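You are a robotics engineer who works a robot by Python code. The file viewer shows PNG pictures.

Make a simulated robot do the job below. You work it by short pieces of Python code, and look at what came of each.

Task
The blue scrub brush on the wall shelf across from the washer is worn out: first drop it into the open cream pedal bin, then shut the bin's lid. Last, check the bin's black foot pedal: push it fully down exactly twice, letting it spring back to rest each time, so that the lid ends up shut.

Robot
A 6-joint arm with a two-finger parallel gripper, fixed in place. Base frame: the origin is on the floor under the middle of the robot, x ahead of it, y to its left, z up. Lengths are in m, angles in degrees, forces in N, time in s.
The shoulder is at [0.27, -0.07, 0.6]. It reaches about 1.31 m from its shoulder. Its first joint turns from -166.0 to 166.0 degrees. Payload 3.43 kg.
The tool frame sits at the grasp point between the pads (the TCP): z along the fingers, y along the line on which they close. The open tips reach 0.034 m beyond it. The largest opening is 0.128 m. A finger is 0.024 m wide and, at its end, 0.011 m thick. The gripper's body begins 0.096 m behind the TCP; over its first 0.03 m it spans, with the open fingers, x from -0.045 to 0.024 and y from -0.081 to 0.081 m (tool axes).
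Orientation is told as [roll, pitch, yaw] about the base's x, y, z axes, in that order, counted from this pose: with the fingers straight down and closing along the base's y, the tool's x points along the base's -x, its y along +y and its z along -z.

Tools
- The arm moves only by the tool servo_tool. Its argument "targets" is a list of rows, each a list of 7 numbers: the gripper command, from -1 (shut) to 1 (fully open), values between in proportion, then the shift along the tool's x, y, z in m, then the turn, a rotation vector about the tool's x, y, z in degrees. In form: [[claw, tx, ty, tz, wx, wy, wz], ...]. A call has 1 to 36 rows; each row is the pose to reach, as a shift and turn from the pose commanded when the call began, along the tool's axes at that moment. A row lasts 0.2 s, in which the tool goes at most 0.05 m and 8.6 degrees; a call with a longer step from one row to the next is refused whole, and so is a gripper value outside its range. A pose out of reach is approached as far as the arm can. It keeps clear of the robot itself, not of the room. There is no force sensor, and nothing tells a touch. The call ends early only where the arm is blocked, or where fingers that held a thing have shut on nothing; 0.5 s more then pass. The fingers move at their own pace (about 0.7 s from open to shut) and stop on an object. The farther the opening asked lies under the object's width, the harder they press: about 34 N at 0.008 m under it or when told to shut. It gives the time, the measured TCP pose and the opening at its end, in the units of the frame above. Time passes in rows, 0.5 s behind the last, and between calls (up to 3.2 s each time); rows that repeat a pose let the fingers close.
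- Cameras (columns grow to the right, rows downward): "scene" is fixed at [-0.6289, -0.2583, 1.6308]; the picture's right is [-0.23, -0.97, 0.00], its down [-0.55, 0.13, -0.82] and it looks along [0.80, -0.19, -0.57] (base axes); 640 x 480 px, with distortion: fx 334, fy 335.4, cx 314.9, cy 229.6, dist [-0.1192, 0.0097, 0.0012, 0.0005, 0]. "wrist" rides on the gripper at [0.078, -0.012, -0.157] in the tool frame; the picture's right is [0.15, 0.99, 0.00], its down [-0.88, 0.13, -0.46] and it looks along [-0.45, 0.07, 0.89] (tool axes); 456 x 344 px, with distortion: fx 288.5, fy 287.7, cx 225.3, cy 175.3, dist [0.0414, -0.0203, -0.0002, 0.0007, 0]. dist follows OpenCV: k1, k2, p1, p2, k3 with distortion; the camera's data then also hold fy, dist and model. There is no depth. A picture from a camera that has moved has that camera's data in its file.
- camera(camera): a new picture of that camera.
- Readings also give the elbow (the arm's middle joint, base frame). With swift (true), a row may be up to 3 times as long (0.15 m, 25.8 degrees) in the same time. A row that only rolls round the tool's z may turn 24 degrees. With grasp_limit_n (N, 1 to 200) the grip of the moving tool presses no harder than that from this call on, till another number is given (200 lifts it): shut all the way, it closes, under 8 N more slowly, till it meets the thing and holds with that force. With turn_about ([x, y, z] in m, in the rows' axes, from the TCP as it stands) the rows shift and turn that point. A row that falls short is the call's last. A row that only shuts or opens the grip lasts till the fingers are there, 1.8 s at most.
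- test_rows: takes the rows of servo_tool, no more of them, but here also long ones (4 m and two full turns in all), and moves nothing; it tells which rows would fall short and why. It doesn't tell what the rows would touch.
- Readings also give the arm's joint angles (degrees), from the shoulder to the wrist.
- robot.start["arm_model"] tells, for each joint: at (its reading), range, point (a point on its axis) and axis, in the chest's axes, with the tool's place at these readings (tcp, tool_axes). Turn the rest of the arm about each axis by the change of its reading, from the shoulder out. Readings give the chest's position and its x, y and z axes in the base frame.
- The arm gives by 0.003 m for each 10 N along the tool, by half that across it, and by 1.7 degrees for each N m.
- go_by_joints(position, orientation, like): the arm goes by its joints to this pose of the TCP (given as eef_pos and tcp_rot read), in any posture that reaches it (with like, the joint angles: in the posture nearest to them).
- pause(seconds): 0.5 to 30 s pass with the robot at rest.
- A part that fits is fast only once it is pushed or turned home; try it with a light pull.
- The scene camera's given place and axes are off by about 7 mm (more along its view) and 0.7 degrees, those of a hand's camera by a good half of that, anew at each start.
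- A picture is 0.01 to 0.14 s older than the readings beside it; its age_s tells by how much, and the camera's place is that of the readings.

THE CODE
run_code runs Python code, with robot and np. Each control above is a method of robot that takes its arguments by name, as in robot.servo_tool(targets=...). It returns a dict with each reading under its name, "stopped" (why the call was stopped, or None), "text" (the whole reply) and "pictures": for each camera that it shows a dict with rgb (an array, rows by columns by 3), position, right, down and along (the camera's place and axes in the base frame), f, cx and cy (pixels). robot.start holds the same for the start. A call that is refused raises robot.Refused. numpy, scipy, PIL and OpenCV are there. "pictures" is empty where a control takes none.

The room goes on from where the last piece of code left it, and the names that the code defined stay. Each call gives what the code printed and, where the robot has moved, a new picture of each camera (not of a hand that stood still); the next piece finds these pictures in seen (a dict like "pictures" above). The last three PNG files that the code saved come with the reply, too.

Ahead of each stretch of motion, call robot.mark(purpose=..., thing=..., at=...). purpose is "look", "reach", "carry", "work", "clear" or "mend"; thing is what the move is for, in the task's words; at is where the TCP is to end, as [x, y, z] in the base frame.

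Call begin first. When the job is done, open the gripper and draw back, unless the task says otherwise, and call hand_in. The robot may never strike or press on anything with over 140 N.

Request:
begin()

```text
The code runs in /workdir/runs/start0.
clock: 0.0
eef_pos: [0.6495, -0.1794, 0.9262]
tcp_rot: [0.0, 0.1, 0.1]
gripper_width: 0.1278
joint angles: [16.0, -14.1, 0.0, 107.8, 0.0, 86.3, -16.0]
elbow: [0.1804, -0.0449, 1.1626]
chest position: [0.2711, -0.0015, 0.598]
chest axes: [[1.0, 0.0, -0.0013], [0.0, 1.0, 0.0008], [0.0013, -0.0008, 1.0]]
at 0 s; pictures: scene, wrist
```

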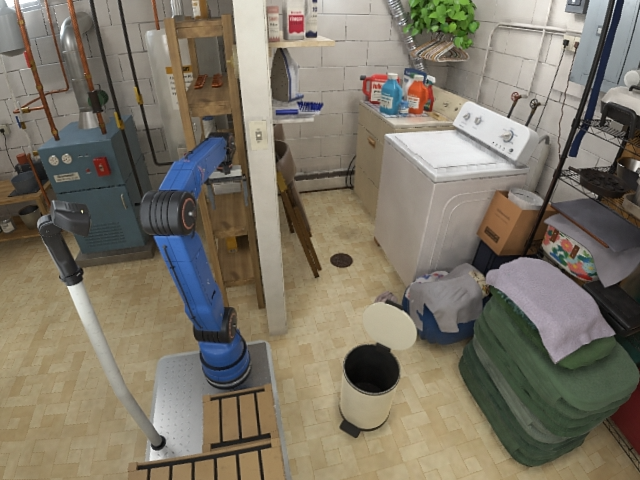

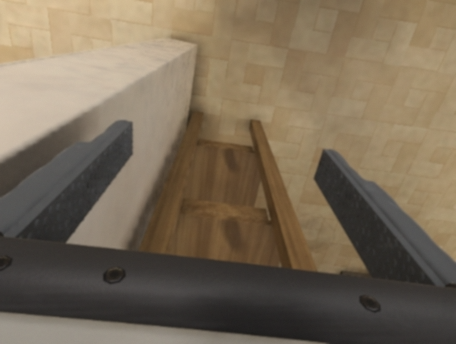

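```python
import cv2, json
from PIL import Image
s=robot.start
for k,v in s.items():
    if k!='pictures': print(k, v)
for c,p in s['pictures'].items():
    print(c,{k:v for k,v in p.items() if k!='rgb'})
im=s['pictures']['scene']['rgb']
def crop(im,x0,y0,x1,y1,sc,name):
    c=cv2.resize(im[y0:y1,x0:x1],None,fx=sc,fy=sc,interpolation=cv2.INTER_CUBIC)
    Image.fromarray(c).save(name)
crop(im,230,0,370,150,7,'a.png')
crop(im,310,280,450,450,6,'b.png')
crop(im,0,0,640,480,2,'c.png')
```

```text
stopped None
text clock: 0.0
eef_pos: [0.6495, -0.1794, 0.9262]
tcp_rot: [0.0, 0.1, 0.1]
gripper_width: 0.1278
joint angles: [16.0, -14.1, 0.0, 107.8, 0.0, 86.3, -16.0]
elbow: [0.1804, -0.0449, 1.1626]
chest position: [0.2711, -0.0015, 0.598]
chest axes: [[1.0, 0.0, -0.0013], [0.0, 1.0, 0.0008], [0.0013, -0.0008, 1.0]]
clock 0.0
eef_pos [0.6495, -0.1794, 0.9262]
tcp_rot [0.0, 0.1, 0.1]
gripper_width 0.1278
joint angles [16.0, -14.1, 0.0, 107.8, 0.0, 86.3, -16.0]
elbow [0.1804, -0.0449, 1.1626]
chest position [0.2711, -0.0015, 0.598]
chest axes [[1.0, 0.0, -0.0013], [0.0, 1.0, 0.0008], [0.0013, -0.0008, 1.0]]
arm_model {'at': [16.01, -14.11, 0.0, 107.79, 0.01, 86.3, -16.01], 'range': [[-164.0, 164.0], [-84.0, 118.0], [0.0, 0.0], [2.0, 147.0], [-164.0, 164.0], [-115.0, 115.0], [-172.0, 172.0]], 'point': [[-0.0005, -0.0696, -0.1634], [-0.0008, -0.0695, 0.0016], [-0.0412, -0.0578, 0.1681], [-0.0938, -0.0425, 0.5675], [0.0586, -0.0863, 0.6025], [0.3767, -0.1775, 0.5817], [0.3768, -0.1776, 0.5117]], 'axis': [[0.0013, -0.0008, -1.0], [0.2758, 0.9612, -0.0005], [0.0, 0.0, 0.0], [0.2758, 0.9612, -0.0005], [0.9593, -0.2753, -0.0628], [0.2758, 0.9612, -0.0004], [0.0015, -0.0008, -1.0]], 'slides': [False, False, False, False, False, False, False], 'tcp': [0.3771, -0.1777, 0.3307], 'tool_axes':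 [[-1.0, 0.0, -0.0015], [0.0, 1.0, -0.0008], [0.0015, -0.0008, -1.0]]}
scene {'position': array([-0.6289, -0.2583,  1.6308]), 'right': array([-0.233 , -0.9725,  0.    ]), 'down': array([-0.5541,  0.1328, -0.8218]), 'along': array([ 0.7992, -0.1915, -0.5697]), 'f': 334.0, 'cx': 314.9, 'cy': 229.6, 'fy': 335.4, 'dist': array([-0.1192,  0.0097,  0.0012,  0.0005,  0.    ]), 'model': 'radial', 'age_s': 0.115}
wrist {'position': array([ 0.5721, -0.1908,  1.0828]), 'right': array([-0.1469,  0.9891,  0.0013]), 'down': array([0.8801, 0.1301, 0.4567]), 'along': array([ 0.4515,  0.0682, -0.8896]), 'f': 288.5, 'cx': 225.3, 'cy': 175.3, 'fy': 287.7, 'dist': array([ 0.0414, -0.0203, -0.0002,  0.0007,  0.    ]), 'model': 'radial', 'age_s': 0.037}
at 0 s; pictures: a.png, b.png, c.png
```

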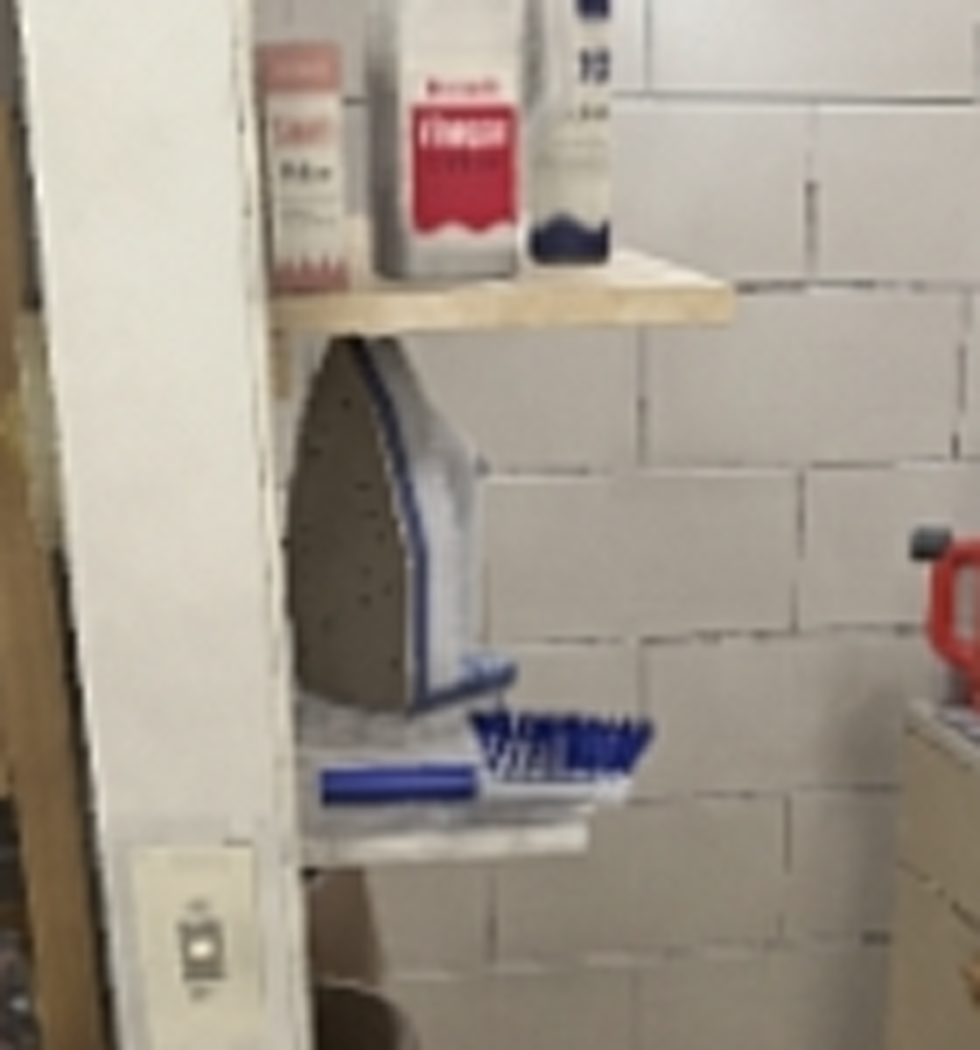

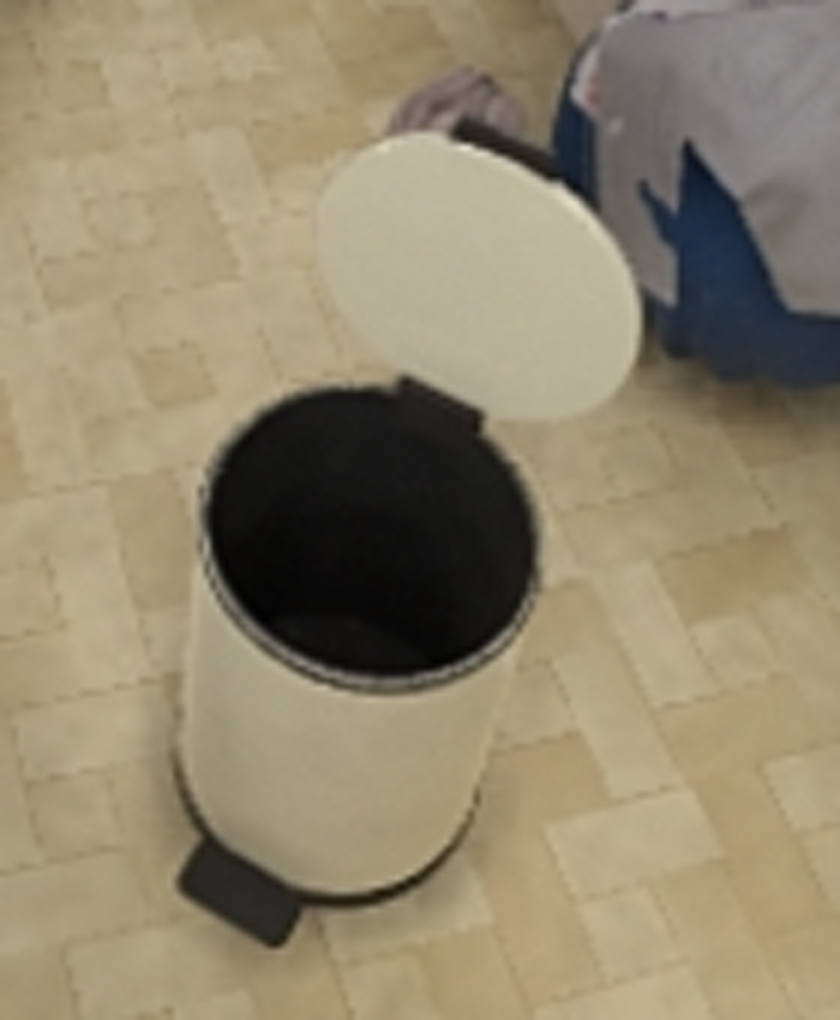

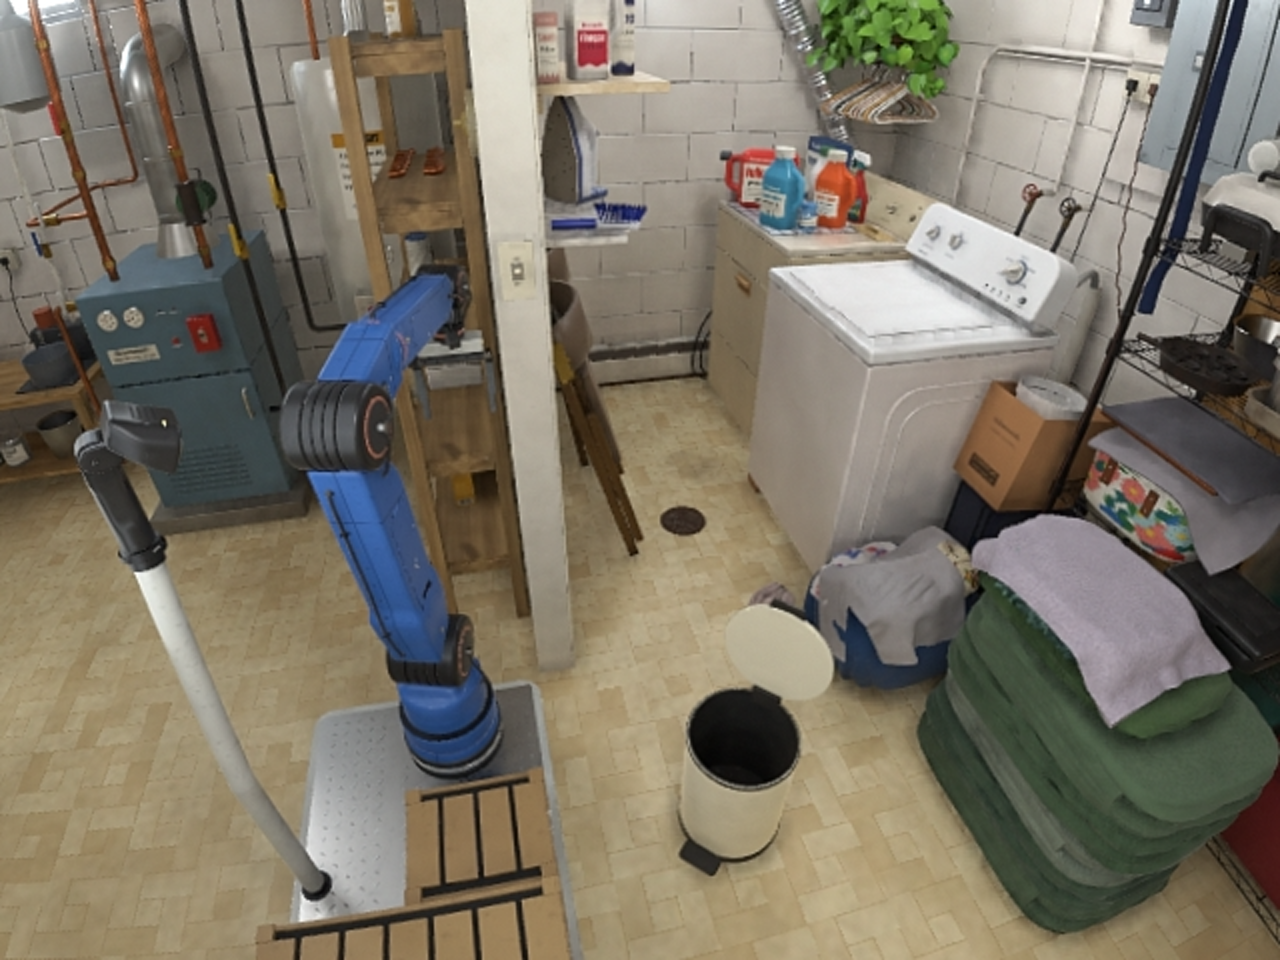

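```python
from scipy.spatial.transform import Rotation as Rot
np.set_printoptions(precision=4,suppress=True,linewidth=150)
def K(p): return np.array([[p['f'],0,p['cx']],[0,p['fy'],p['cy']],[0,0,1.]])
def Rc(p): return np.array([p['right'],p['down'],p['along']]).T
def ray(p,u,v):
    n=cv2.undistortPointsIter(np.array([[[u,v]]],float),K(p),np.array(p['dist'],float),None,None,(3,100,1e-9))[0,0]
    d=Rc(p)@np.array([n[0],n[1],1.]); return np.array(p['position']),d/np.linalg.norm(d)
def hit(p,u,v,ax,val):
    o,d=ray(p,u,v); return o+d*(val-o[ax])/d[ax]
def proj(p,P):
    P=np.atleast_2d(np.array(P,float)); c=(P-p['position'])@Rc(p)
    return cv2.projectPoints(c,np.zeros(3),np.zeros(3),K(p),np.array(p['dist'],float))[0][:,0]
def tri(obs):
    A=np.zeros((3,3));b=np.zeros(3)
    for p,u,v in obs:
        o,d=ray(p,u,v);M=np.eye(3)-np.outer(d,d);A+=M;b+=M@o
    X=np.linalg.solve(A,b)
    return X,[ (proj(p,X)[0]-[u,v]).round(1) for p,u,v in obs]
S0=s['pictures']['scene'];W0=s['pictures']['wrist']
for n,(u,v) in dict(wallL=(269.5,335),wallR=(287,333),shelfleg=(262,308),washer=(376,243),washer2=(408,287),ladder=(317,277),pedal=(350,430),binbase=(365,430)).items():
    print(n,hit(S0,u,v,2,0))
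for n,(u,v) in dict(wall1=(197,44),wall2=(165,37),leg1=(196,113),leg2=(256,122)).items():
    print(n,hit(W0,u,v,2,0))
def grid(im,x0,y0,x1,y1,sc,name,step=10,pts=None):
    c=cv2.resize(im[y0:y1,x0:x1],None,fx=sc,fy=sc,interpolation=cv2.INTER_CUBIC).copy()
    for x in range((x0//step+1)*step,x1,step):
        X=int((x-x0+.5)*sc); cv2.line(c,(X,0),(X,8),(255,0,0),1); cv2.putText(c,str(x),(X-12,20),0,.4,(255,0,0),1)
    for y in range((y0//step+1)*step,y1,step):
        Y=int((y-y0+.5)*sc); cv2.line(c,(0,Y),(8,Y),(255,0,0),1); cv2.putText(c,str(y),(10,Y+4),0,.4,(255,0,0),1)
    if pts is not None:
        for u,v in pts:
            if abs(u)<5000 and abs(v)<5000: cv2.circle(c,(int(round((u-x0+.5)*sc)),int(round((v-y0+.5)*sc))),2,(0,255,0),-1)
    Image.fromarray(c).save(name)
grid(W0['rgb'],0,0,456,344,2,'a.png',20)
grid(S0['rgb'],180,120,340,350,5,'b.png',10)
```

```text
wallL [ 0.6557 -0.288   0.    ]
wallR [ 0.6469 -0.3923  0.    ]
shelfleg [ 0.8786 -0.2683  0.    ]
washer [ 1.358  -1.2454  0.    ]
washer2 [ 0.8314 -1.2728  0.    ]
ladder [ 1.0809 -0.6834  0.    ]
pedal [ 0.0143 -0.5824  0.    ]
binbase [-0.0035 -0.6511  0.    ]
wall1 [ 0.6386 -0.2768  0.    ]
wall2 [ 0.6336 -0.3851  0.    ]
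leg1 [ 0.8747 -0.2567  0.    ]
leg2 [ 0.8758 -0.025   0.    ]
at 0 s; pictures: a.png, b.png
```

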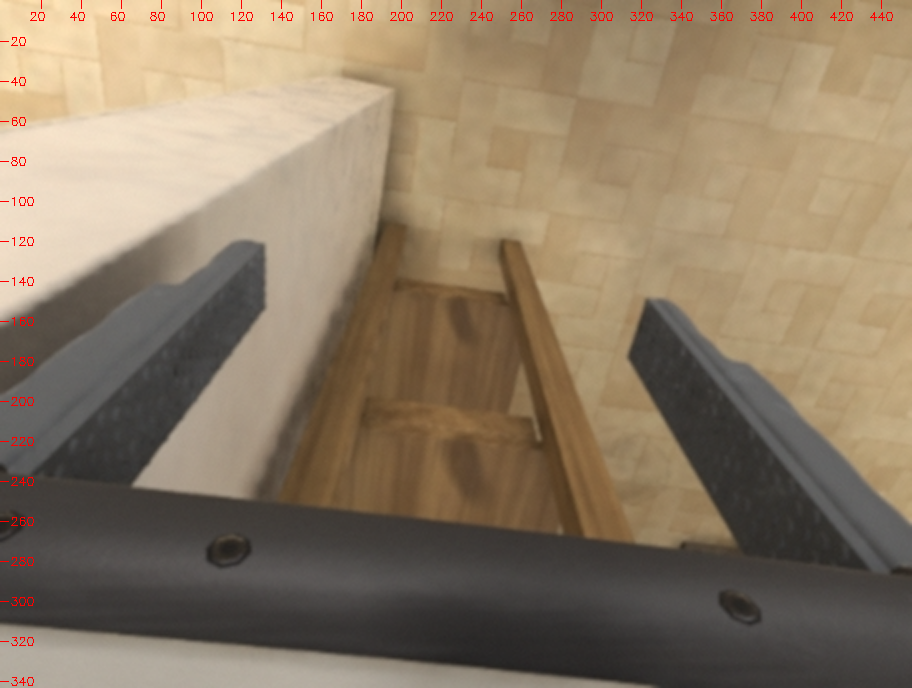

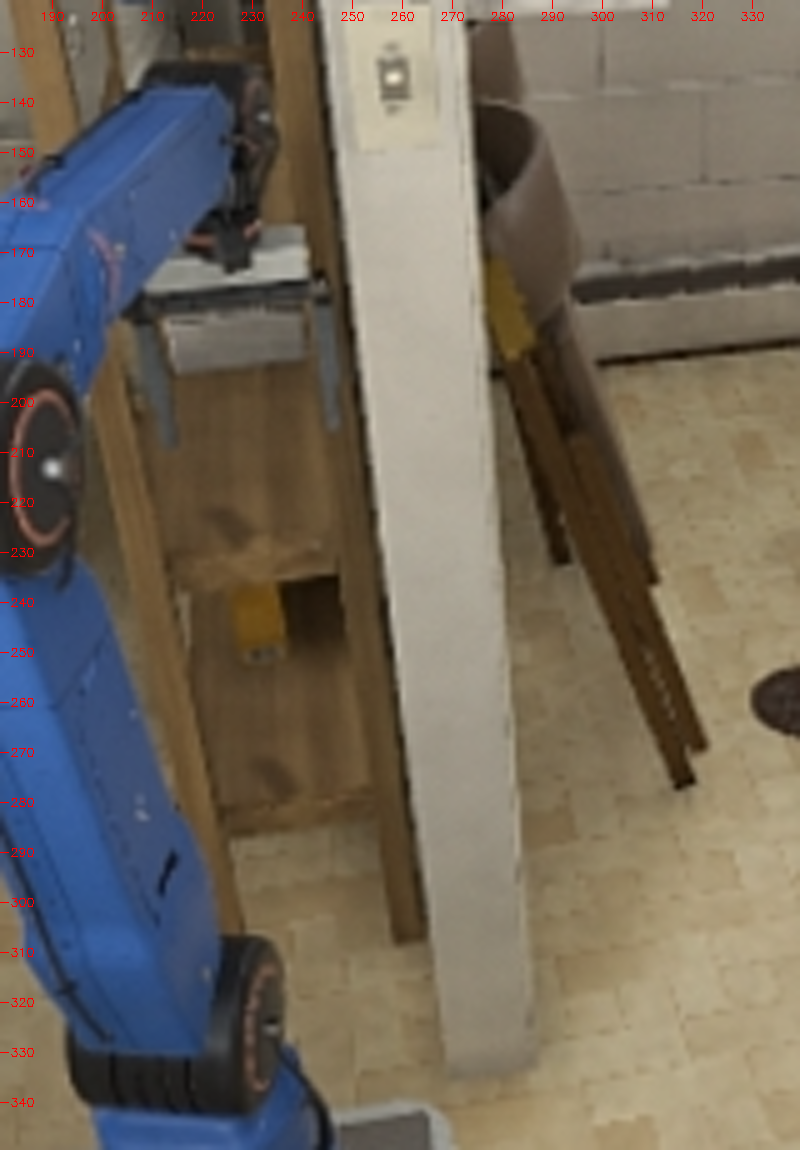

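```python
for x in (0.7,0.8,0.9,1.0,1.1):
    print(x)
    for n,(u,v) in dict(hend=(275.5,112),hneck=(298,111.5),tip=(319,113),brtop=(323,103),shelfc=(313.5,117.5),upc=(334.5,41),irontop=(279,48),ironbot=(289,101)).items():
        print('   ',n,hit(S0,u,v,0,x))
grid(S0['rgb'],265,85,335,135,14,'a.png',5)
grid(S0['rgb'],330,295,425,445,7,'b.png',5)
AM=s['arm_model']; CP=np.array(s['chest position']); CA=np.array(s['chest axes']).T
def fk(q,all=False):
    T=np.eye(4); Ts=[]
    for i in range(7):
        a=np.array(AM['axis'][i]);p=np.array(AM['point'][i])
        M=np.eye(4)
        if np.linalg.norm(a)>0:
            R=Rot.from_rotvec(a/np.linalg.norm(a)*np.radians(q[i]-AM['at'][i])).as_matrix()
            M[:3,:3]=R;M[:3,3]=p-R@p
        T=T@M;Ts.append(T)
    P=CP+CA@(T[:3,:3]@AM['tcp']+T[:3,3]); R=CA@T[:3,:3]@np.array(AM['tool_axes']).T
    if all: return P,R,[CP+CA@(Ts[i][:3,:3]@AM['point'][i]+Ts[i][:3,3]) for i in range(7)]
    return P,R
print(fk(s['joint angles'],True))
```

```text
0.7
    hend [ 0.7    -0.4165  1.2727]
    hneck [ 0.7    -0.507   1.2683]
    tip [ 0.7    -0.5938  1.2566]
    brtop [ 0.7    -0.6102  1.2961]
    shelfc [ 0.7    -0.5708  1.2396]
    upc [ 0.7    -0.6519  1.5265]
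    irontop [ 0.7    -0.4421  1.5071]
    ironbot [ 0.7    -0.4721  1.3121]
0.8
    hend [ 0.8    -0.4285  1.2458]
    hneck [ 0.8    -0.5257  1.2411]
    tip [ 0.8    -0.6191  1.2284]
    brtop [ 0.8    -0.6367  1.2709]
    shelfc [ 0.8    -0.5943  1.2102]
    upc [ 0.8    -0.6815  1.5187]
    irontop [ 0.8    -0.4559  1.4978]
    ironbot [ 0.8    -0.4882  1.2881]
0.9
    hend [ 0.9    -0.4404  1.2188]
    hneck [ 0.9    -0.5445  1.2138]
    tip [ 0.9    -0.6443  1.2003]
    brtop [ 0.9    -0.6631  1.2457]
    shelfc [ 0.9    -0.6178  1.1807]
    upc [ 0.9    -0.7111  1.5108]
    irontop [ 0.9    -0.4698  1.4885]
    ironbot [ 0.9    -0.5043  1.2642]
1.0
    hend [ 1.     -0.4523  1.1919]
    hneck [ 1.     -0.5632  1.1865]
    tip [ 1.     -0.6696  1.1721]
    brtop [ 1.     -0.6896  1.2205]
    shelfc [ 1.     -0.6413  1.1513]
    upc [ 1.     -0.7407  1.503 ]
    irontop [ 1.     -0.4836  1.4792]
    ironbot [ 1.     -0.5204  1.2402]
1.1
    hend [ 1.1    -0.4642  1.1649]
    hneck [ 1.1    -0.5819  1.1592]
    tip [ 1.1    -0.6948  1.144 ]
    brtop [ 1.1    -0.7161  1.1953]
    shelfc [ 1.1    -0.6648  1.1218]
    upc [ 1.1    -0.7704  1.4952]
    irontop [ 1.1    -0.4974  1.4699]
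    ironbot [ 1.1    -0.5365  1.2162]
(array([ 0.6487, -0.1794,  0.9279]), array([[-1.    , -0.    , -0.0002],
       [-0.    ,  1.    , -0.0001],
       [ 0.0002, -0.0001, -1.    ]]), [array([ 0.2704, -0.071 ,  0.4345]), array([ 0.2703, -0.071 ,  0.5995]), array([ 0.2301, -0.0594,  0.7661]), array([ 0.1781, -0.0445,  1.1656]), array([ 0.3306, -0.0883,  1.2003]), array([ 0.6487, -0.1794,  1.1789]), array([ 0.6487, -0.1795,  1.1089])])
at 0 s; pictures: a.png, b.png
```

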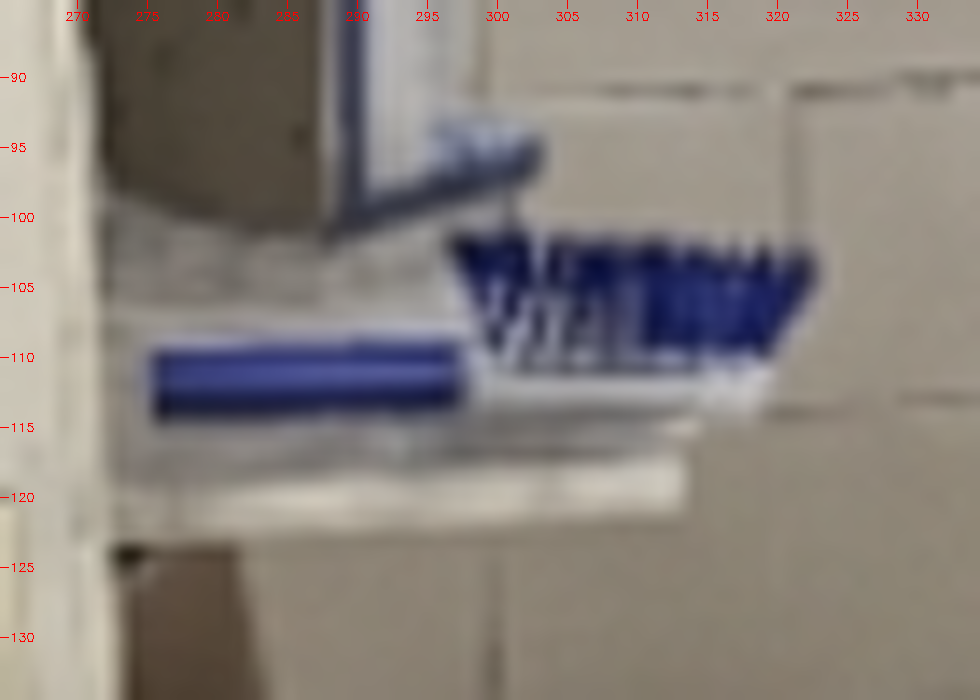

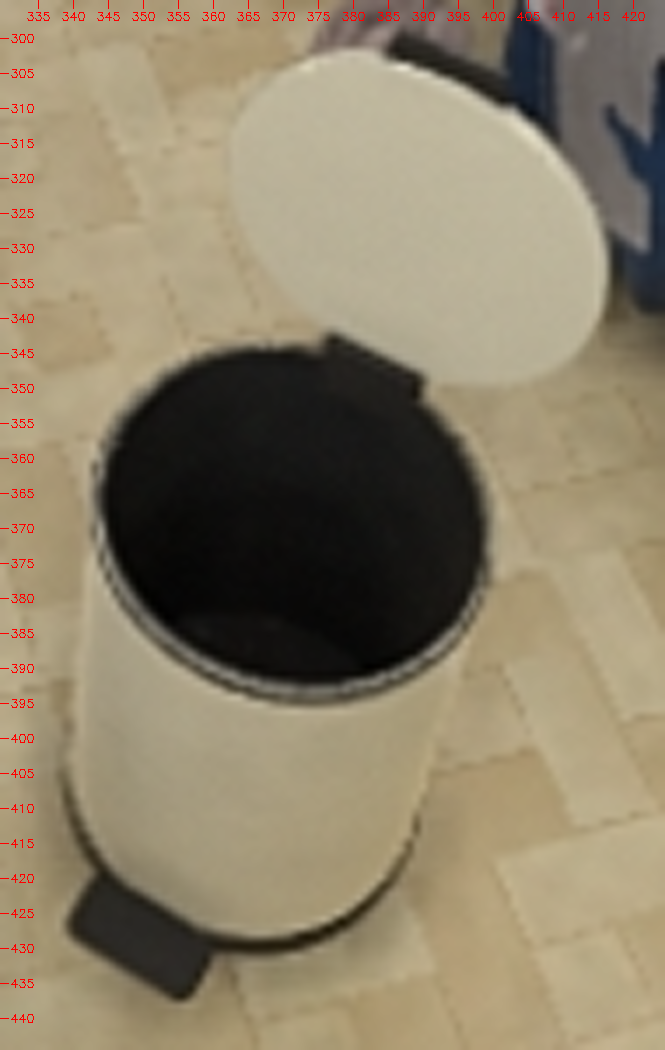

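```python
from scipy.optimize import least_squares
from scipy.interpolate import PchipInterpolator, CubicSpline
from scipy.spatial.transform import RotationSpline, Slerp
R0=np.diag([-1.,1,-1])
def R_from_rpy(r): return Rot.from_euler('xyz',r,degrees=True).as_matrix()@R0
def rpy(R): return Rot.from_matrix(R@R0.T).as_euler('xyz',degrees=True)
def unit(v): v=np.array(v,float); return v/np.linalg.norm(v)
def Rzx(z,x):
    z=unit(z);x=np.array(x,float);x=unit(x-z*(x@z));return np.array([x,np.cross(z,x),z]).T
IDX=[0,1,3,4,5,6]; RG=np.array(AM['range'])[IDX]
def ik(P,R,q0):
    def full(x): q=np.zeros(7);q[IDX]=x;return q
    def f(x):
        p,r=fk(full(x)); return np.r_[(p-P),0.3*Rot.from_matrix(r@R.T).as_rotvec()]
    r=least_squares(f,np.clip(np.array(q0,float)[IDX],RG[:,0]+1e-3,RG[:,1]-1e-3),bounds=(RG[:,0],RG[:,1]),x_scale=50,gtol=1e-12)
    return full(r.x),np.linalg.norm(r.fun)
class St: pass
st=St(); st.P=np.array(s['eef_pos']); st.R=R_from_rpy(s['tcp_rot']); st.q=np.array(s['joint angles']); st.g=1.0
def path(wps,v=0.04,w=7.5,ease=True,start=None):
    # wps: list of (P,R,g); smooth path from the commanded pose
    P0,R00,g0=start if start is not None else (st.P,st.R,st.g)
    Ps=np.array([P0]+[np.array(a[0],float) for a in wps]);Rs=Rot.from_matrix([R00]+[a[1] for a in wps]);gs=[g0]+[a[2] for a in wps]
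    d=[max(np.linalg.norm(Ps[i+1]-Ps[i])/v,np.degrees((Rs[i].inv()*Rs[i+1]).magnitude())/w,1e-3) for i in range(len(wps))]
    t=np.r_[0,np.cumsum(d)]
    fp=PchipInterpolator(t,Ps)
    Q=Rs.as_quat()
    for i in range(1,len(Q)):
        if Q[i]@Q[i-1]<0: Q[i]*=-1
    fq=PchipInterpolator(t,Q); fr=lambda x:Rot.from_quat(fq(x))
    tt=np.linspace(0,t[-1],1500);pp=fp(tt);rr=fr(tt)
    ds=np.maximum(np.linalg.norm(np.diff(pp,axis=0),axis=1)/v,np.degrees((rr[:-1].inv()*rr[1:]).magnitude())/w)+1e-9
    S=np.r_[0,np.cumsum(ds)]
    n=1
    while True:
        k=np.arange(n); prof=np.minimum(1,np.minimum((k+1)/2.5,(n-k)/3)) if ease else np.ones(n)
        if prof.sum()>=S[-1]: break
        n+=1
    ts=np.interp(np.cumsum(prof)/prof.sum()*S[-1],S,tt)
    return [(fp(x),fr(x).as_matrix(),float(np.interp(x,t,gs))) for x in ts]
def rows(pl):
    return [[float(np.clip(g,-1,1))]+list(map(float,st.R.T@(P-st.P)))+list(map(float,Rot.from_matrix(st.R.T@R).as_rotvec(degrees=True))) for P,R,g in pl]
LOG=[]
def run(pl,**kw):
    r=robot.servo_tool(targets=rows(pl),**kw)
    st.P,st.R,st.g=np.array(pl[-1][0]),pl[-1][1],pl[-1][2]; st.q=np.array(r['joint angles']); LOG.append(r)
    print(r['text']);print('stopped',r['stopped'],'err',np.array(r['eef_pos'])-st.P,Rot.from_matrix(R_from_rpy(r['tcp_rot'])@st.R.T).as_rotvec(degrees=True))
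    return r
BOX={'wall':([0.635,-0.392,0],[2.5,-0.277,2.4]),'rack':([0.87,-0.27,0],[1.7,0,1.7]),'low':([0.68,-0.60,1.19],[1.4,-0.39,1.25]),'up':([0.68,-0.69,1.49],[1.4,-0.39,1.8])}
def boxd(P,b): 
    return np.linalg.norm(np.maximum(0,np.maximum(np.array(b[0])-P,P-np.array(b[1]))),axis=-1)
def handpts(P,R,g):
    h=(g+1)/2*0.064
    L=[[x,sy*(h+t),z] for x in(-.012,.012) for sy in(-1,1) for z,t in((.034,0),(.034,.011),(0,.014),(-.05,.018),(-.096,.02))]
    L+=[[x,y,z] for x in(-.045,.024) for y in(-.085,-.04,0,.04,.085) for z in(-.096,-.13,-.17)]
    L+=[[x,y-.012,z] for x in(.06,.105) for y in(-.03,.03) for z in(-.14,-.19)]
    return P+np.array(L)@R.T
def check(pl,q=None,every=1):
    q=st.q if q is None else q
    for i,(P,R,g) in enumerate(pl):
        q,e=ik(P,R,q); _,_,J=fk(q,True)
        arm=np.r_[np.linspace(J[1],J[3],12),np.linspace(J[3],J[4],4),np.linspace(J[4],J[5],10),np.linspace(J[5],J[6],3)]
        H=handpts(P,R,g)
        da={k:boxd(arm,b).min()-0.055 for k,b in BOX.items()};dh={k:boxd(H,b).min() for k,b in BOX.items()}
        ka=min(da,key=da.get);kh=min(dh,key=dh.get)
        if i%every==0 or i==len(pl)-1: print(i,P.round(3),q[IDX].round(0),'e%.4f'%e,'arm',ka,'%.3f'%da[ka],'hand',kh,'%.3f'%dh[kh],'elb',J[3].round(2))
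    return q
def Rtilt(a,yaw=0):
    Z=Rot.from_euler('z',yaw,degrees=True).as_matrix();a=np.radians(a)
    return Z@Rzx([np.sin(a),0,-np.cos(a)],[0,-1,0])
def slerp(Ra,Rb,t): return Slerp([0,1],Rot.from_matrix([Ra,Rb]))(t).as_matrix()
RL=Rtilt(62,-8)
pl=path([([0.56,-0.172,0.94],st.R,1),([0.50,-0.25,1.0],slerp(st.R,RL,0.08),1),([0.49,-0.42,1.14],slerp(st.R,RL,0.5),1),([0.57,-0.56,1.32],RL,1)],v=0.045,w=8)
print(len(pl));check(pl)
print(robot.test_rows(targets=rows(pl))['text'])
for z in (0.3,0.35,0.4): print(hit(S0,158,443,2,z),hit(S0,268,342,2,z),hit(S0,288,478,2,z))
for y in (0.15,0.2,0.25): print(hit(S0,70,215,1,y))
```

```text
19
0 [ 0.633 -0.176  0.927] [ 16. -16. 109.  -0.  87. -16.] e0.0000 arm wall 0.046 hand wall 0.016 elb [ 0.16 -0.04  1.16]
1 [ 0.599 -0.173  0.931] [ 17. -19. 111.  -0.  88. -17.] e0.0000 arm wall 0.055 hand wall 0.019 elb [ 0.13 -0.03  1.16]
2 [ 0.557 -0.172  0.941] [ 19. -23. 113.  -0.  90. -20.] e0.0000 arm wall 0.075 hand wall 0.038 elb [ 0.1  -0.01  1.14]
3 [ 0.527 -0.194  0.96 ] [ 25. -25. 112.  -1.  92. -27.] e0.0000 arm wall 0.085 hand wall 0.062 elb [0.09 0.02 1.14]
4 [ 0.508 -0.225  0.982] [ 32. -26. 110.  -1.  93. -36.] e0.0000 arm wall 0.092 hand wall 0.081 elb [0.09 0.04 1.13]
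5 [ 0.499 -0.259  1.007] [ 39. -25. 106.  -1.  93. -46.] e0.0000 arm wall 0.098 hand wall 0.089 elb [0.11 0.06 1.14]
6 [ 0.496 -0.293  1.033] [ 45. -25. 103.   0.  91. -56.] e0.0000 arm wall 0.108 hand wall 0.092 elb [0.13 0.07 1.14]
7 [ 0.493 -0.325  1.058] [ 51. -24. 100.   3.  88. -68.] e0.0000 arm wall 0.124 hand wall 0.096 elb [0.15 0.08 1.14]
8 [ 0.492 -0.353  1.08 ] [ 56. -23.  98.   7.  86. -79.] e0.0000 arm wall 0.139 hand wall 0.100 elb [0.17 0.08 1.14]
9 [ 0.491 -0.381  1.103] [ 62. -22.  95.  12.  84. -90.] e0.0000 arm wall 0.154 hand wall 0.105 elb [0.19 0.08 1.15]
10 [ 0.49  -0.407  1.127] [  68.  -21.   93.   18.   83. -101.] e0.0000 arm wall 0.168 hand wall 0.112 elb [0.21 0.08 1.15]
11 [ 0.491 -0.434  1.155] [  72.  -18.   89.   24.   83. -111.] e0.0000 arm wall 0.181 hand wall 0.122 elb [0.23 0.06 1.16]
12 [ 0.496 -0.46   1.183] [  76.  -16.   85.   30.   83. -120.] e0.0000 arm wall 0.190 hand low 0.117 elb [0.24 0.04 1.16]
13 [ 0.506 -0.483  1.211] [  78.  -13.   81.   36.   84. -127.] e0.0000 arm wall 0.196 hand low 0.105 elb [0.25 0.01 1.17]
14 [ 0.519 -0.505  1.238] [  80.  -10.   77.   42.   85. -133.] e0.0000 arm wall 0.201 hand low 0.094 elb [ 0.26 -0.02  1.17]
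15 [ 0.534 -0.525  1.266] [  80.   -6.   72.   47.   86. -139.] e0.0000 arm wall 0.204 hand low 0.094 elb [ 0.27 -0.05  1.17]
16 [ 0.552 -0.544  1.293] [  80.   -3.   67.   52.   87. -143.] e0.0000 arm wall 0.208 hand low 0.103 elb [ 0.27 -0.09  1.17]
17 [ 0.564 -0.555  1.311] [  80.   -0.   63.   56.   88. -146.] e0.0000 arm wall 0.210 hand low 0.114 elb [ 0.28 -0.11  1.17]
18 [ 0.57 -0.56  1.32] [  80.    1.   61.   57.   89. -147.] e0.0000 arm wall 0.212 hand low 0.108 elb [ 0.28 -0.12  1.17]
every row is in reach
[-0.0034  0.2074  0.3   ] [ 0.3802 -0.2702  0.3   ] [-0.2175 -0.2596  0.3   ]
[-0.0269  0.1899  0.35  ] [ 0.3423 -0.2697  0.35  ] [-0.2329 -0.2595  0.35  ]
[-0.0504  0.1724  0.4   ] [ 0.3043 -0.2693  0.4   ] [-0.2484 -0.2595  0.4   ]
[0.0935 0.15   1.2513]
[0.182  0.2    1.2048]
[0.2704 0.25   1.1583]
at 0 s; pictures: scene, wrist
```

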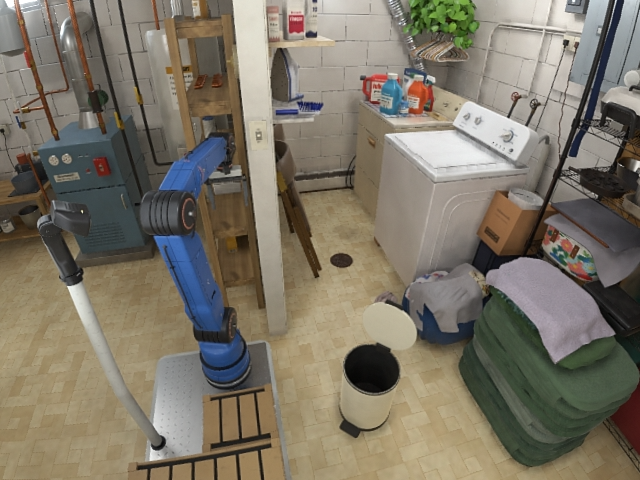

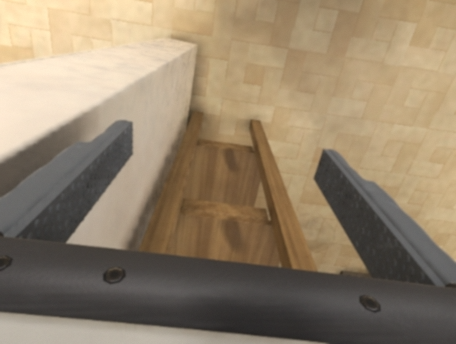

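```python
robot.mark(purpose="reach",thing="blue scrub brush",at=[0.57,-0.56,1.32])
r=run(pl)
W1=robot.camera(camera='wrist')['pictures']['wrist'];S1=robot.camera(camera='scene')['pictures']['scene']
grid(W1['rgb'],0,0,456,344,2,'a.png',20)
```

```text
clock: 5.1
eef_pos: [0.5684, -0.5605, 1.3226]
tcp_rot: [-62.2, 0.3, 81.9]
gripper_width: 0.1278
joint angles: [80.5, 0.9, 0.0, 60.7, 57.4, 89.0, -147.2]
elbow: [0.278, -0.1231, 1.1702]
joints allow a turn about the tool's z of: [320.0, -20.0]
chest position: [0.2688, -0.0002, 0.599]
chest axes: [[1.0, 0.0, -0.0012], [0.0, 1.0, 0.0018], [0.0012, -0.0018, 1.0]]
stopped None err [-0.0016 -0.0005  0.0026] [-0.3251 -0.156  -0.0995]
at 5 s; pictures: scene, wrist, a.png
```

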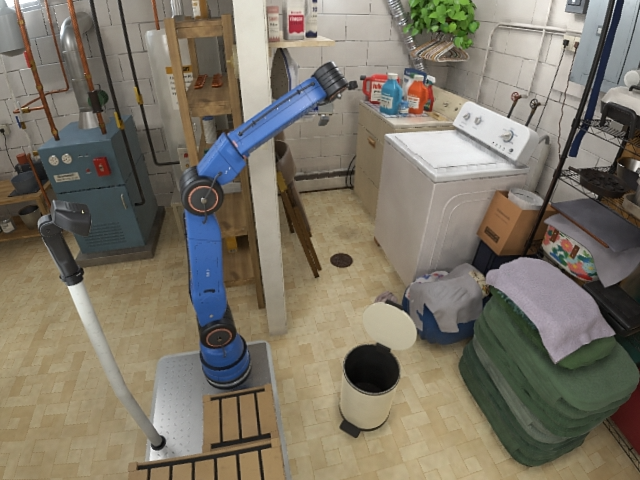

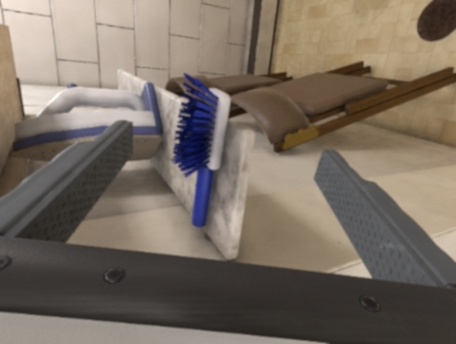

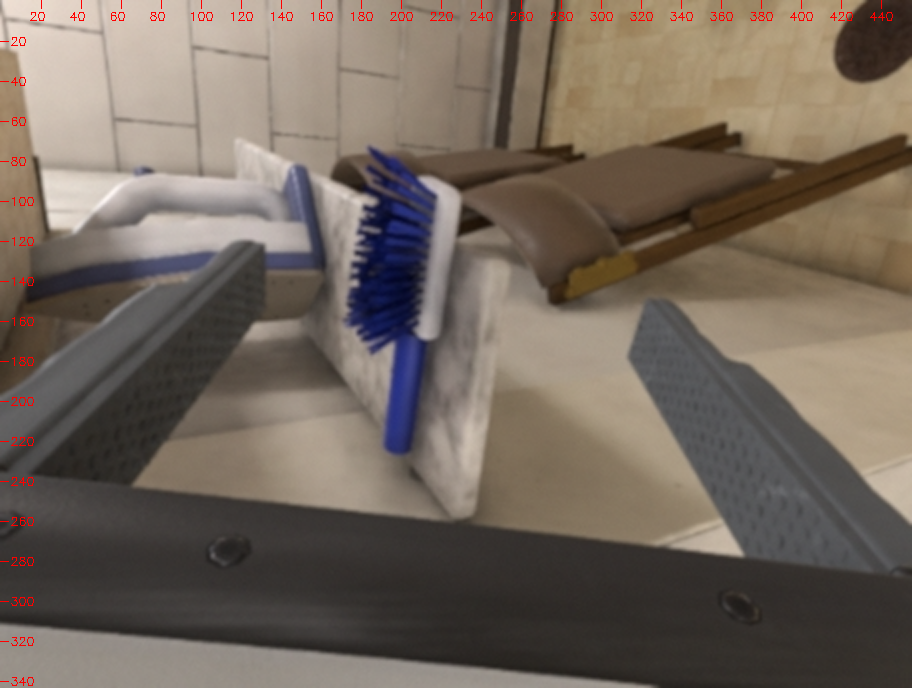

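```python
grid(W1['rgb'],140,60,280,270,5,'a.png',10)
for n,a,b in [('shelf corner top',(313.3,117.5),(249,129)),('shelf corner bot',(313.3,121.3),(255,132)),('handle end',(275.3,112),(198,222)),('neck',(297.5,111.3),(204,166)),('iron',(288.5,101.5),(160,131)),('ironheel',(303,96),(150,84)),('headtip',(319,112.5),(224,90))]:
    print(n,tri([(S0,*a),(W1,*b)]))
```

```text
shelf corner top (array([ 0.6635, -0.5638,  1.2476]), [array([0.6, 0.6]), array([-2.9,  1.9])])
shelf corner bot (array([ 0.6663, -0.5618,  1.2344]), [array([-0. , -0.1]), array([ 0.2, -0.1])])
handle end (array([ 0.7413, -0.4212,  1.2598]), [array([0.2, 0.4]), array([-1.3,  0.3])])
neck (array([ 0.7218, -0.509 ,  1.2634]), [array([ 0., -0.]), array([ 0., -0.])])
iron (array([ 0.9305, -0.5068,  1.2545]), [array([0., 0.]), array([-0.1,  0. ])])
ironheel (array([ 0.9698, -0.5839,  1.2639]), [array([0.1, 0.6]), array([-1.6,  0.1])])
headtip (array([ 0.7071, -0.5973,  1.2546]), [array([0.4, 0.4]), array([-2. ,  1.3])])
at 5 s; pictures: a.png
```

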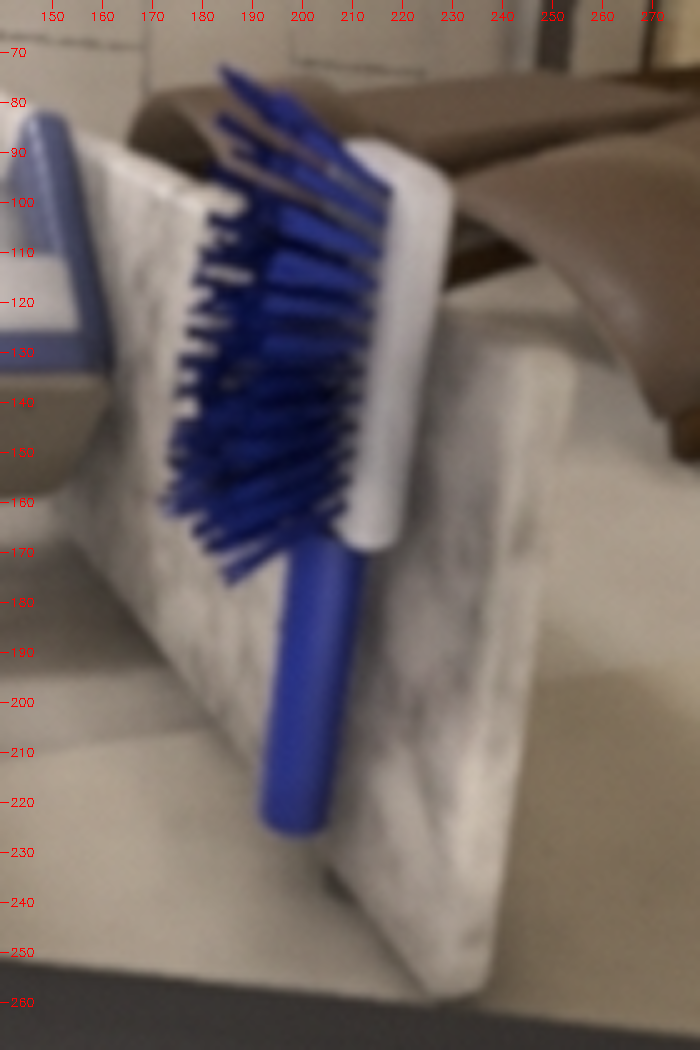

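```python
for z in (1.246,1.25):
  print(z)
  for n,(u,v) in dict(nb_tip=(229.5,99),nb_neck=(219,167),farb_tip=(215,88),edge1=(156,86),edge2=(180,95),edge3=(228,122),edge0=(118,69),front1=(244,128),front2=(231,256),back1=(203,232),back2=(155,168),back3=(224,257)).items():
    print('  ',n,hit(W1,u,v,2,z))
  for n,(u,v) in dict(c=(313.3,117.3),l=(274,119.3),e=(301.5,99),nb_tip=(318,114),nb_neck=(299,113.8)).items():
    print('  S',n,hit(S0,u,v,2,z))
grid(W1['rgb'],165,65,265,185,9,'a.png',5)
# bin fit
rim=[(343,368),(345,358),(352,349.5),(365,344),(395,357),(399.5,371),(397,382),(388,391.5),(375,395),(360,391.5),(349,383),(344,374)]
bot=[(338.5,405),(340,412),(343.5,419),(360,430.3),(367,430.7),(376,428.5),(384,422.5),(388.5,415)]
def f(x):
    return [np.linalg.norm(hit(S0,u,v,2,x[2])[:2]-x[:2])-x[3] for u,v in rim]+[np.linalg.norm(hit(S0,u,v,2,0.003)[:2]-x[:2])-x[3]-0.002 for u,v in bot]
rb=least_squares(f,[0.1,-0.7,0.3,0.11]);print(rb.x,rb.fun)
for n,(u,v,z) in dict(h1=(376.5,342.5,rb.x[2]+.01),h2=(390,348.5,rb.x[2]+.01),p1=(339,426.5,.03),p2=(356,437.5,.03),p3=(360,430,.03),p4=(344,419.5,.03)).items(): print(n,hit(S0,u,v,2,z))
```

```text
1.246
   nb_tip [ 0.7048 -0.5899  1.246 ]
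   nb_neck [ 0.716  -0.5082  1.246 ]
   farb_tip [ 0.7411 -0.5982  1.246 ]
   edge1 [ 0.9844 -0.5804  1.246 ]
   edge2 [ 0.8564 -0.5779  1.246 ]
   edge3 [ 0.7037 -0.5652  1.246 ]
   edge0 [ 1.375  -0.5958  1.246 ]
   front1 [ 0.6702 -0.5653  1.246 ]
   front2 [ 0.669  -0.4113  1.246 ]
   back1 [ 0.7477 -0.3994  1.246 ]
   back2 [ 0.9919 -0.4151  1.246 ]
   back3 [ 0.6845 -0.3995  1.246 ]
  S c [ 0.6812 -0.5655  1.246 ]
  S l [ 0.6934 -0.4081  1.246 ]
  S e [ 0.9999 -0.5819  1.246 ]
  S nb_tip [ 0.7238 -0.5956  1.246 ]
  S nb_neck [ 0.7457 -0.5196  1.246 ]
1.25
   nb_tip [ 0.6978 -0.5906  1.25  ]
   nb_neck [ 0.7088 -0.5109  1.25  ]
   farb_tip [ 0.7332 -0.5987  1.25  ]
   edge1 [ 0.9705 -0.5814  1.25  ]
   edge2 [ 0.8457 -0.5789  1.25  ]
   edge3 [ 0.6968 -0.5665  1.25  ]
   edge0 [ 1.3514 -0.5963  1.25  ]
   front1 [ 0.6641 -0.5666  1.25  ]
   front2 [ 0.6629 -0.4165  1.25  ]
   back1 [ 0.7397 -0.4048  1.25  ]
   back2 [ 0.9778 -0.4201  1.25  ]
   back3 [ 0.6781 -0.4049  1.25  ]
  S c [ 0.6676 -0.5623  1.25  ]
  S l [ 0.6796 -0.4065  1.25  ]
  S e [ 0.983  -0.5785  1.25  ]
  S nb_tip [ 0.7097 -0.5921  1.25  ]
  S nb_neck [ 0.7314 -0.5169  1.25  ]
[ 0.1119 -0.6862  0.338   0.1233] [-0.0009 -0.0016 -0.0015  0.0021  0.0018 -0.0017 -0.0017  0.0006  0.0016  0.0005  0.0002 -0.0002  0.0012 -0.0003 -0.0001  0.0013 -0.0001 -0.0009
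 -0.0012  0.0008]
h1 [ 0.2242 -0.7534  0.348 ]
h2 [ 0.178  -0.8008  0.348 ]
p1 [ 0.0308 -0.5316  0.03  ]
p2 [-0.0374 -0.5924  0.03  ]
p3 [-0.0091 -0.6214  0.03  ]
p4 [ 0.0572 -0.5641  0.03  ]
at 5 s; pictures: a.png
```

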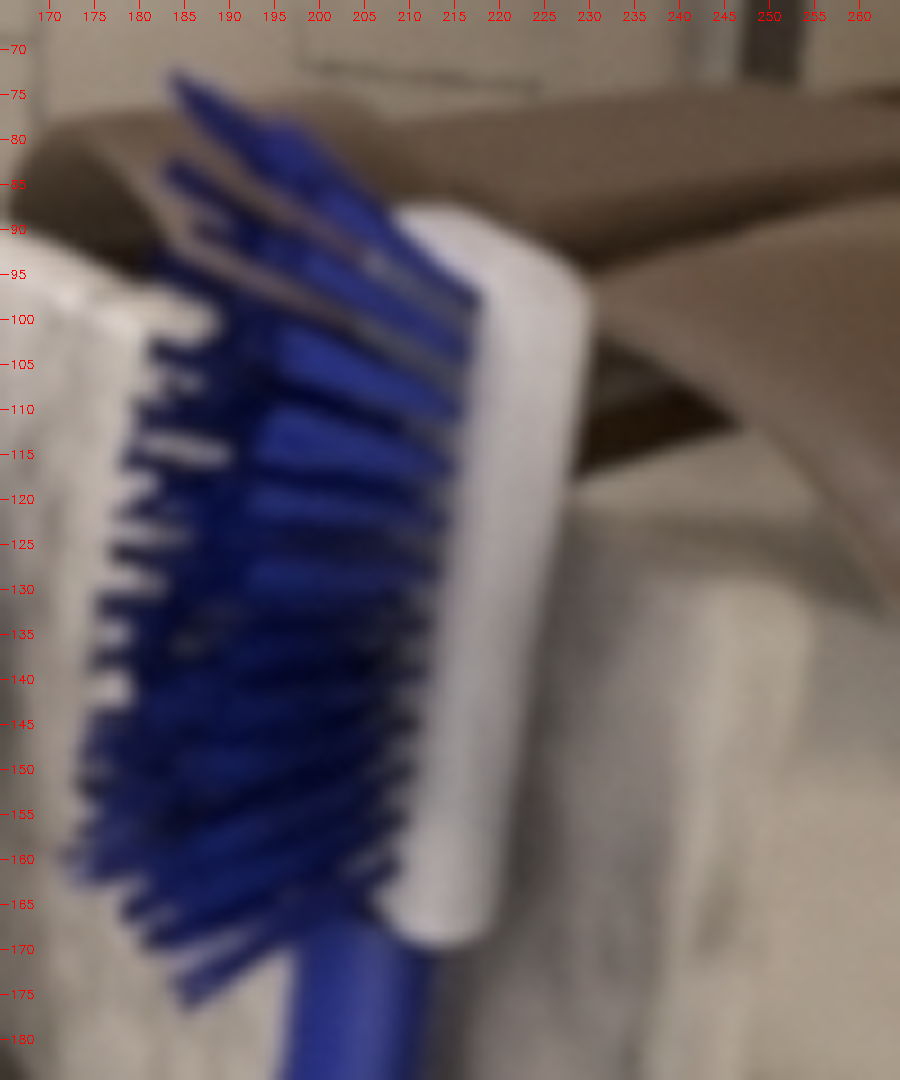

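```python
def meas(r): return np.array(r['eef_pos']),R_from_rpy(r['tcp_rot'])
Pm,Rm=meas(r)
tips=[[x,y,0.034] for y in(-.0639,.0639) for x in(.012,-.012)]
pp=proj(W1,Pm+np.array(tips)@Rm.T);print(pp)
grid(W1['rgb'],90,100,170,190,8,'a.png',5,pp)
grid(W1['rgb'],290,130,370,220,8,'b.png',5,pp)
print(tri([(S0,323,103.3),(W1,196,78)]),tri([(S0,322.5,102.5),(W1,184,73)]),tri([(S0,296.5,101.5),(W1,184,176)]))
BOX['low']=([0.662,-0.569,1.232],[1.4,-0.39,1.25]);BOX['up']=([0.66,-0.66,1.50],[1.4,-0.39,1.8])
RGs=Rtilt(90,-3)
pl=path([([0.615,-0.581,1.272],RGs,0.4)],v=0.04,w=7)
q=check(pl)
check(path([([0.712,-0.586,1.272],RGs,0.4)],start=pl[-1]),q)
```

```text
[[135.312  121.2932]
 [135.2366 153.532 ]
 [317.4694 146.7616]
 [308.075  176.4341]]
(array([ 0.6878, -0.6083,  1.2959]), [array([0.3, 0.5]), array([-2.3,  1.1])]) (array([ 0.7171, -0.6125,  1.2941]), [array([-0. , -0.1]), array([ 0.2, -0.1])]) (array([ 0.705 , -0.5046,  1.3013]), [array([0.5, 1.4]), array([-5.2,  1.2])])
0 [ 0.574 -0.562  1.315] [  80.    0.   64.   60.   87. -150.] e0.0000 arm wall 0.213 hand low 0.082 elb [ 0.28 -0.12  1.17]
1 [ 0.583 -0.566  1.306] [  81.   -1.   69.   65.   83. -154.] e0.0000 arm wall 0.215 hand low 0.066 elb [ 0.28 -0.11  1.17]
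2 [ 0.594 -0.571  1.295] [  80.   -2.   75.   73.   80. -160.] e0.0000 arm low 0.204 hand low 0.047 elb [ 0.28 -0.1   1.17]
3 [ 0.604 -0.576  1.283] [  80.   -2.   81.   81.   78. -167.] e0.0000 arm low 0.188 hand low 0.029 elb [ 0.27 -0.1   1.17]
4 [ 0.611 -0.579  1.276] [  80.   -2.   84.   86.   77. -171.] e0.0000 arm low 0.178 hand low 0.018 elb [ 0.27 -0.1   1.17]
5 [ 0.615 -0.581  1.272] [  79.   -2.   85.   88.   76. -172.] e0.0052 arm low 0.174 hand low 0.013 elb [ 0.28 -0.1   1.17]
0 [ 0.627 -0.582  1.272] [  78.   -1.   84.   88.   75. -172.] e0.0049 arm low 0.162 hand low 0.005 elb [ 0.28 -0.1   1.17]
1 [ 0.651 -0.583  1.272] [  75.   -1.   84.   87.   73. -172.] e0.0043 arm low 0.138 hand low 0.006 elb [ 0.28 -0.11  1.17]
2 [ 0.682 -0.584  1.272] [  72.    0.   83.   87.   69. -172.] e0.0034 arm low 0.108 hand low 0.007 elb [ 0.28 -0.12  1.17]
3 [ 0.702 -0.585  1.272] [  70.    1.   82.   87.   67. -172.] e0.0027 arm low 0.088 hand low 0.008 elb [ 0.29 -0.12  1.17]
4 [ 0.712 -0.586  1.272] [  69.    1.   82.   87.   66. -172.] e0.0023 arm low 0.078 hand low 0.008 elb [ 0.29 -0.13  1.17]
at 5 s; pictures: a.png, b.png
```

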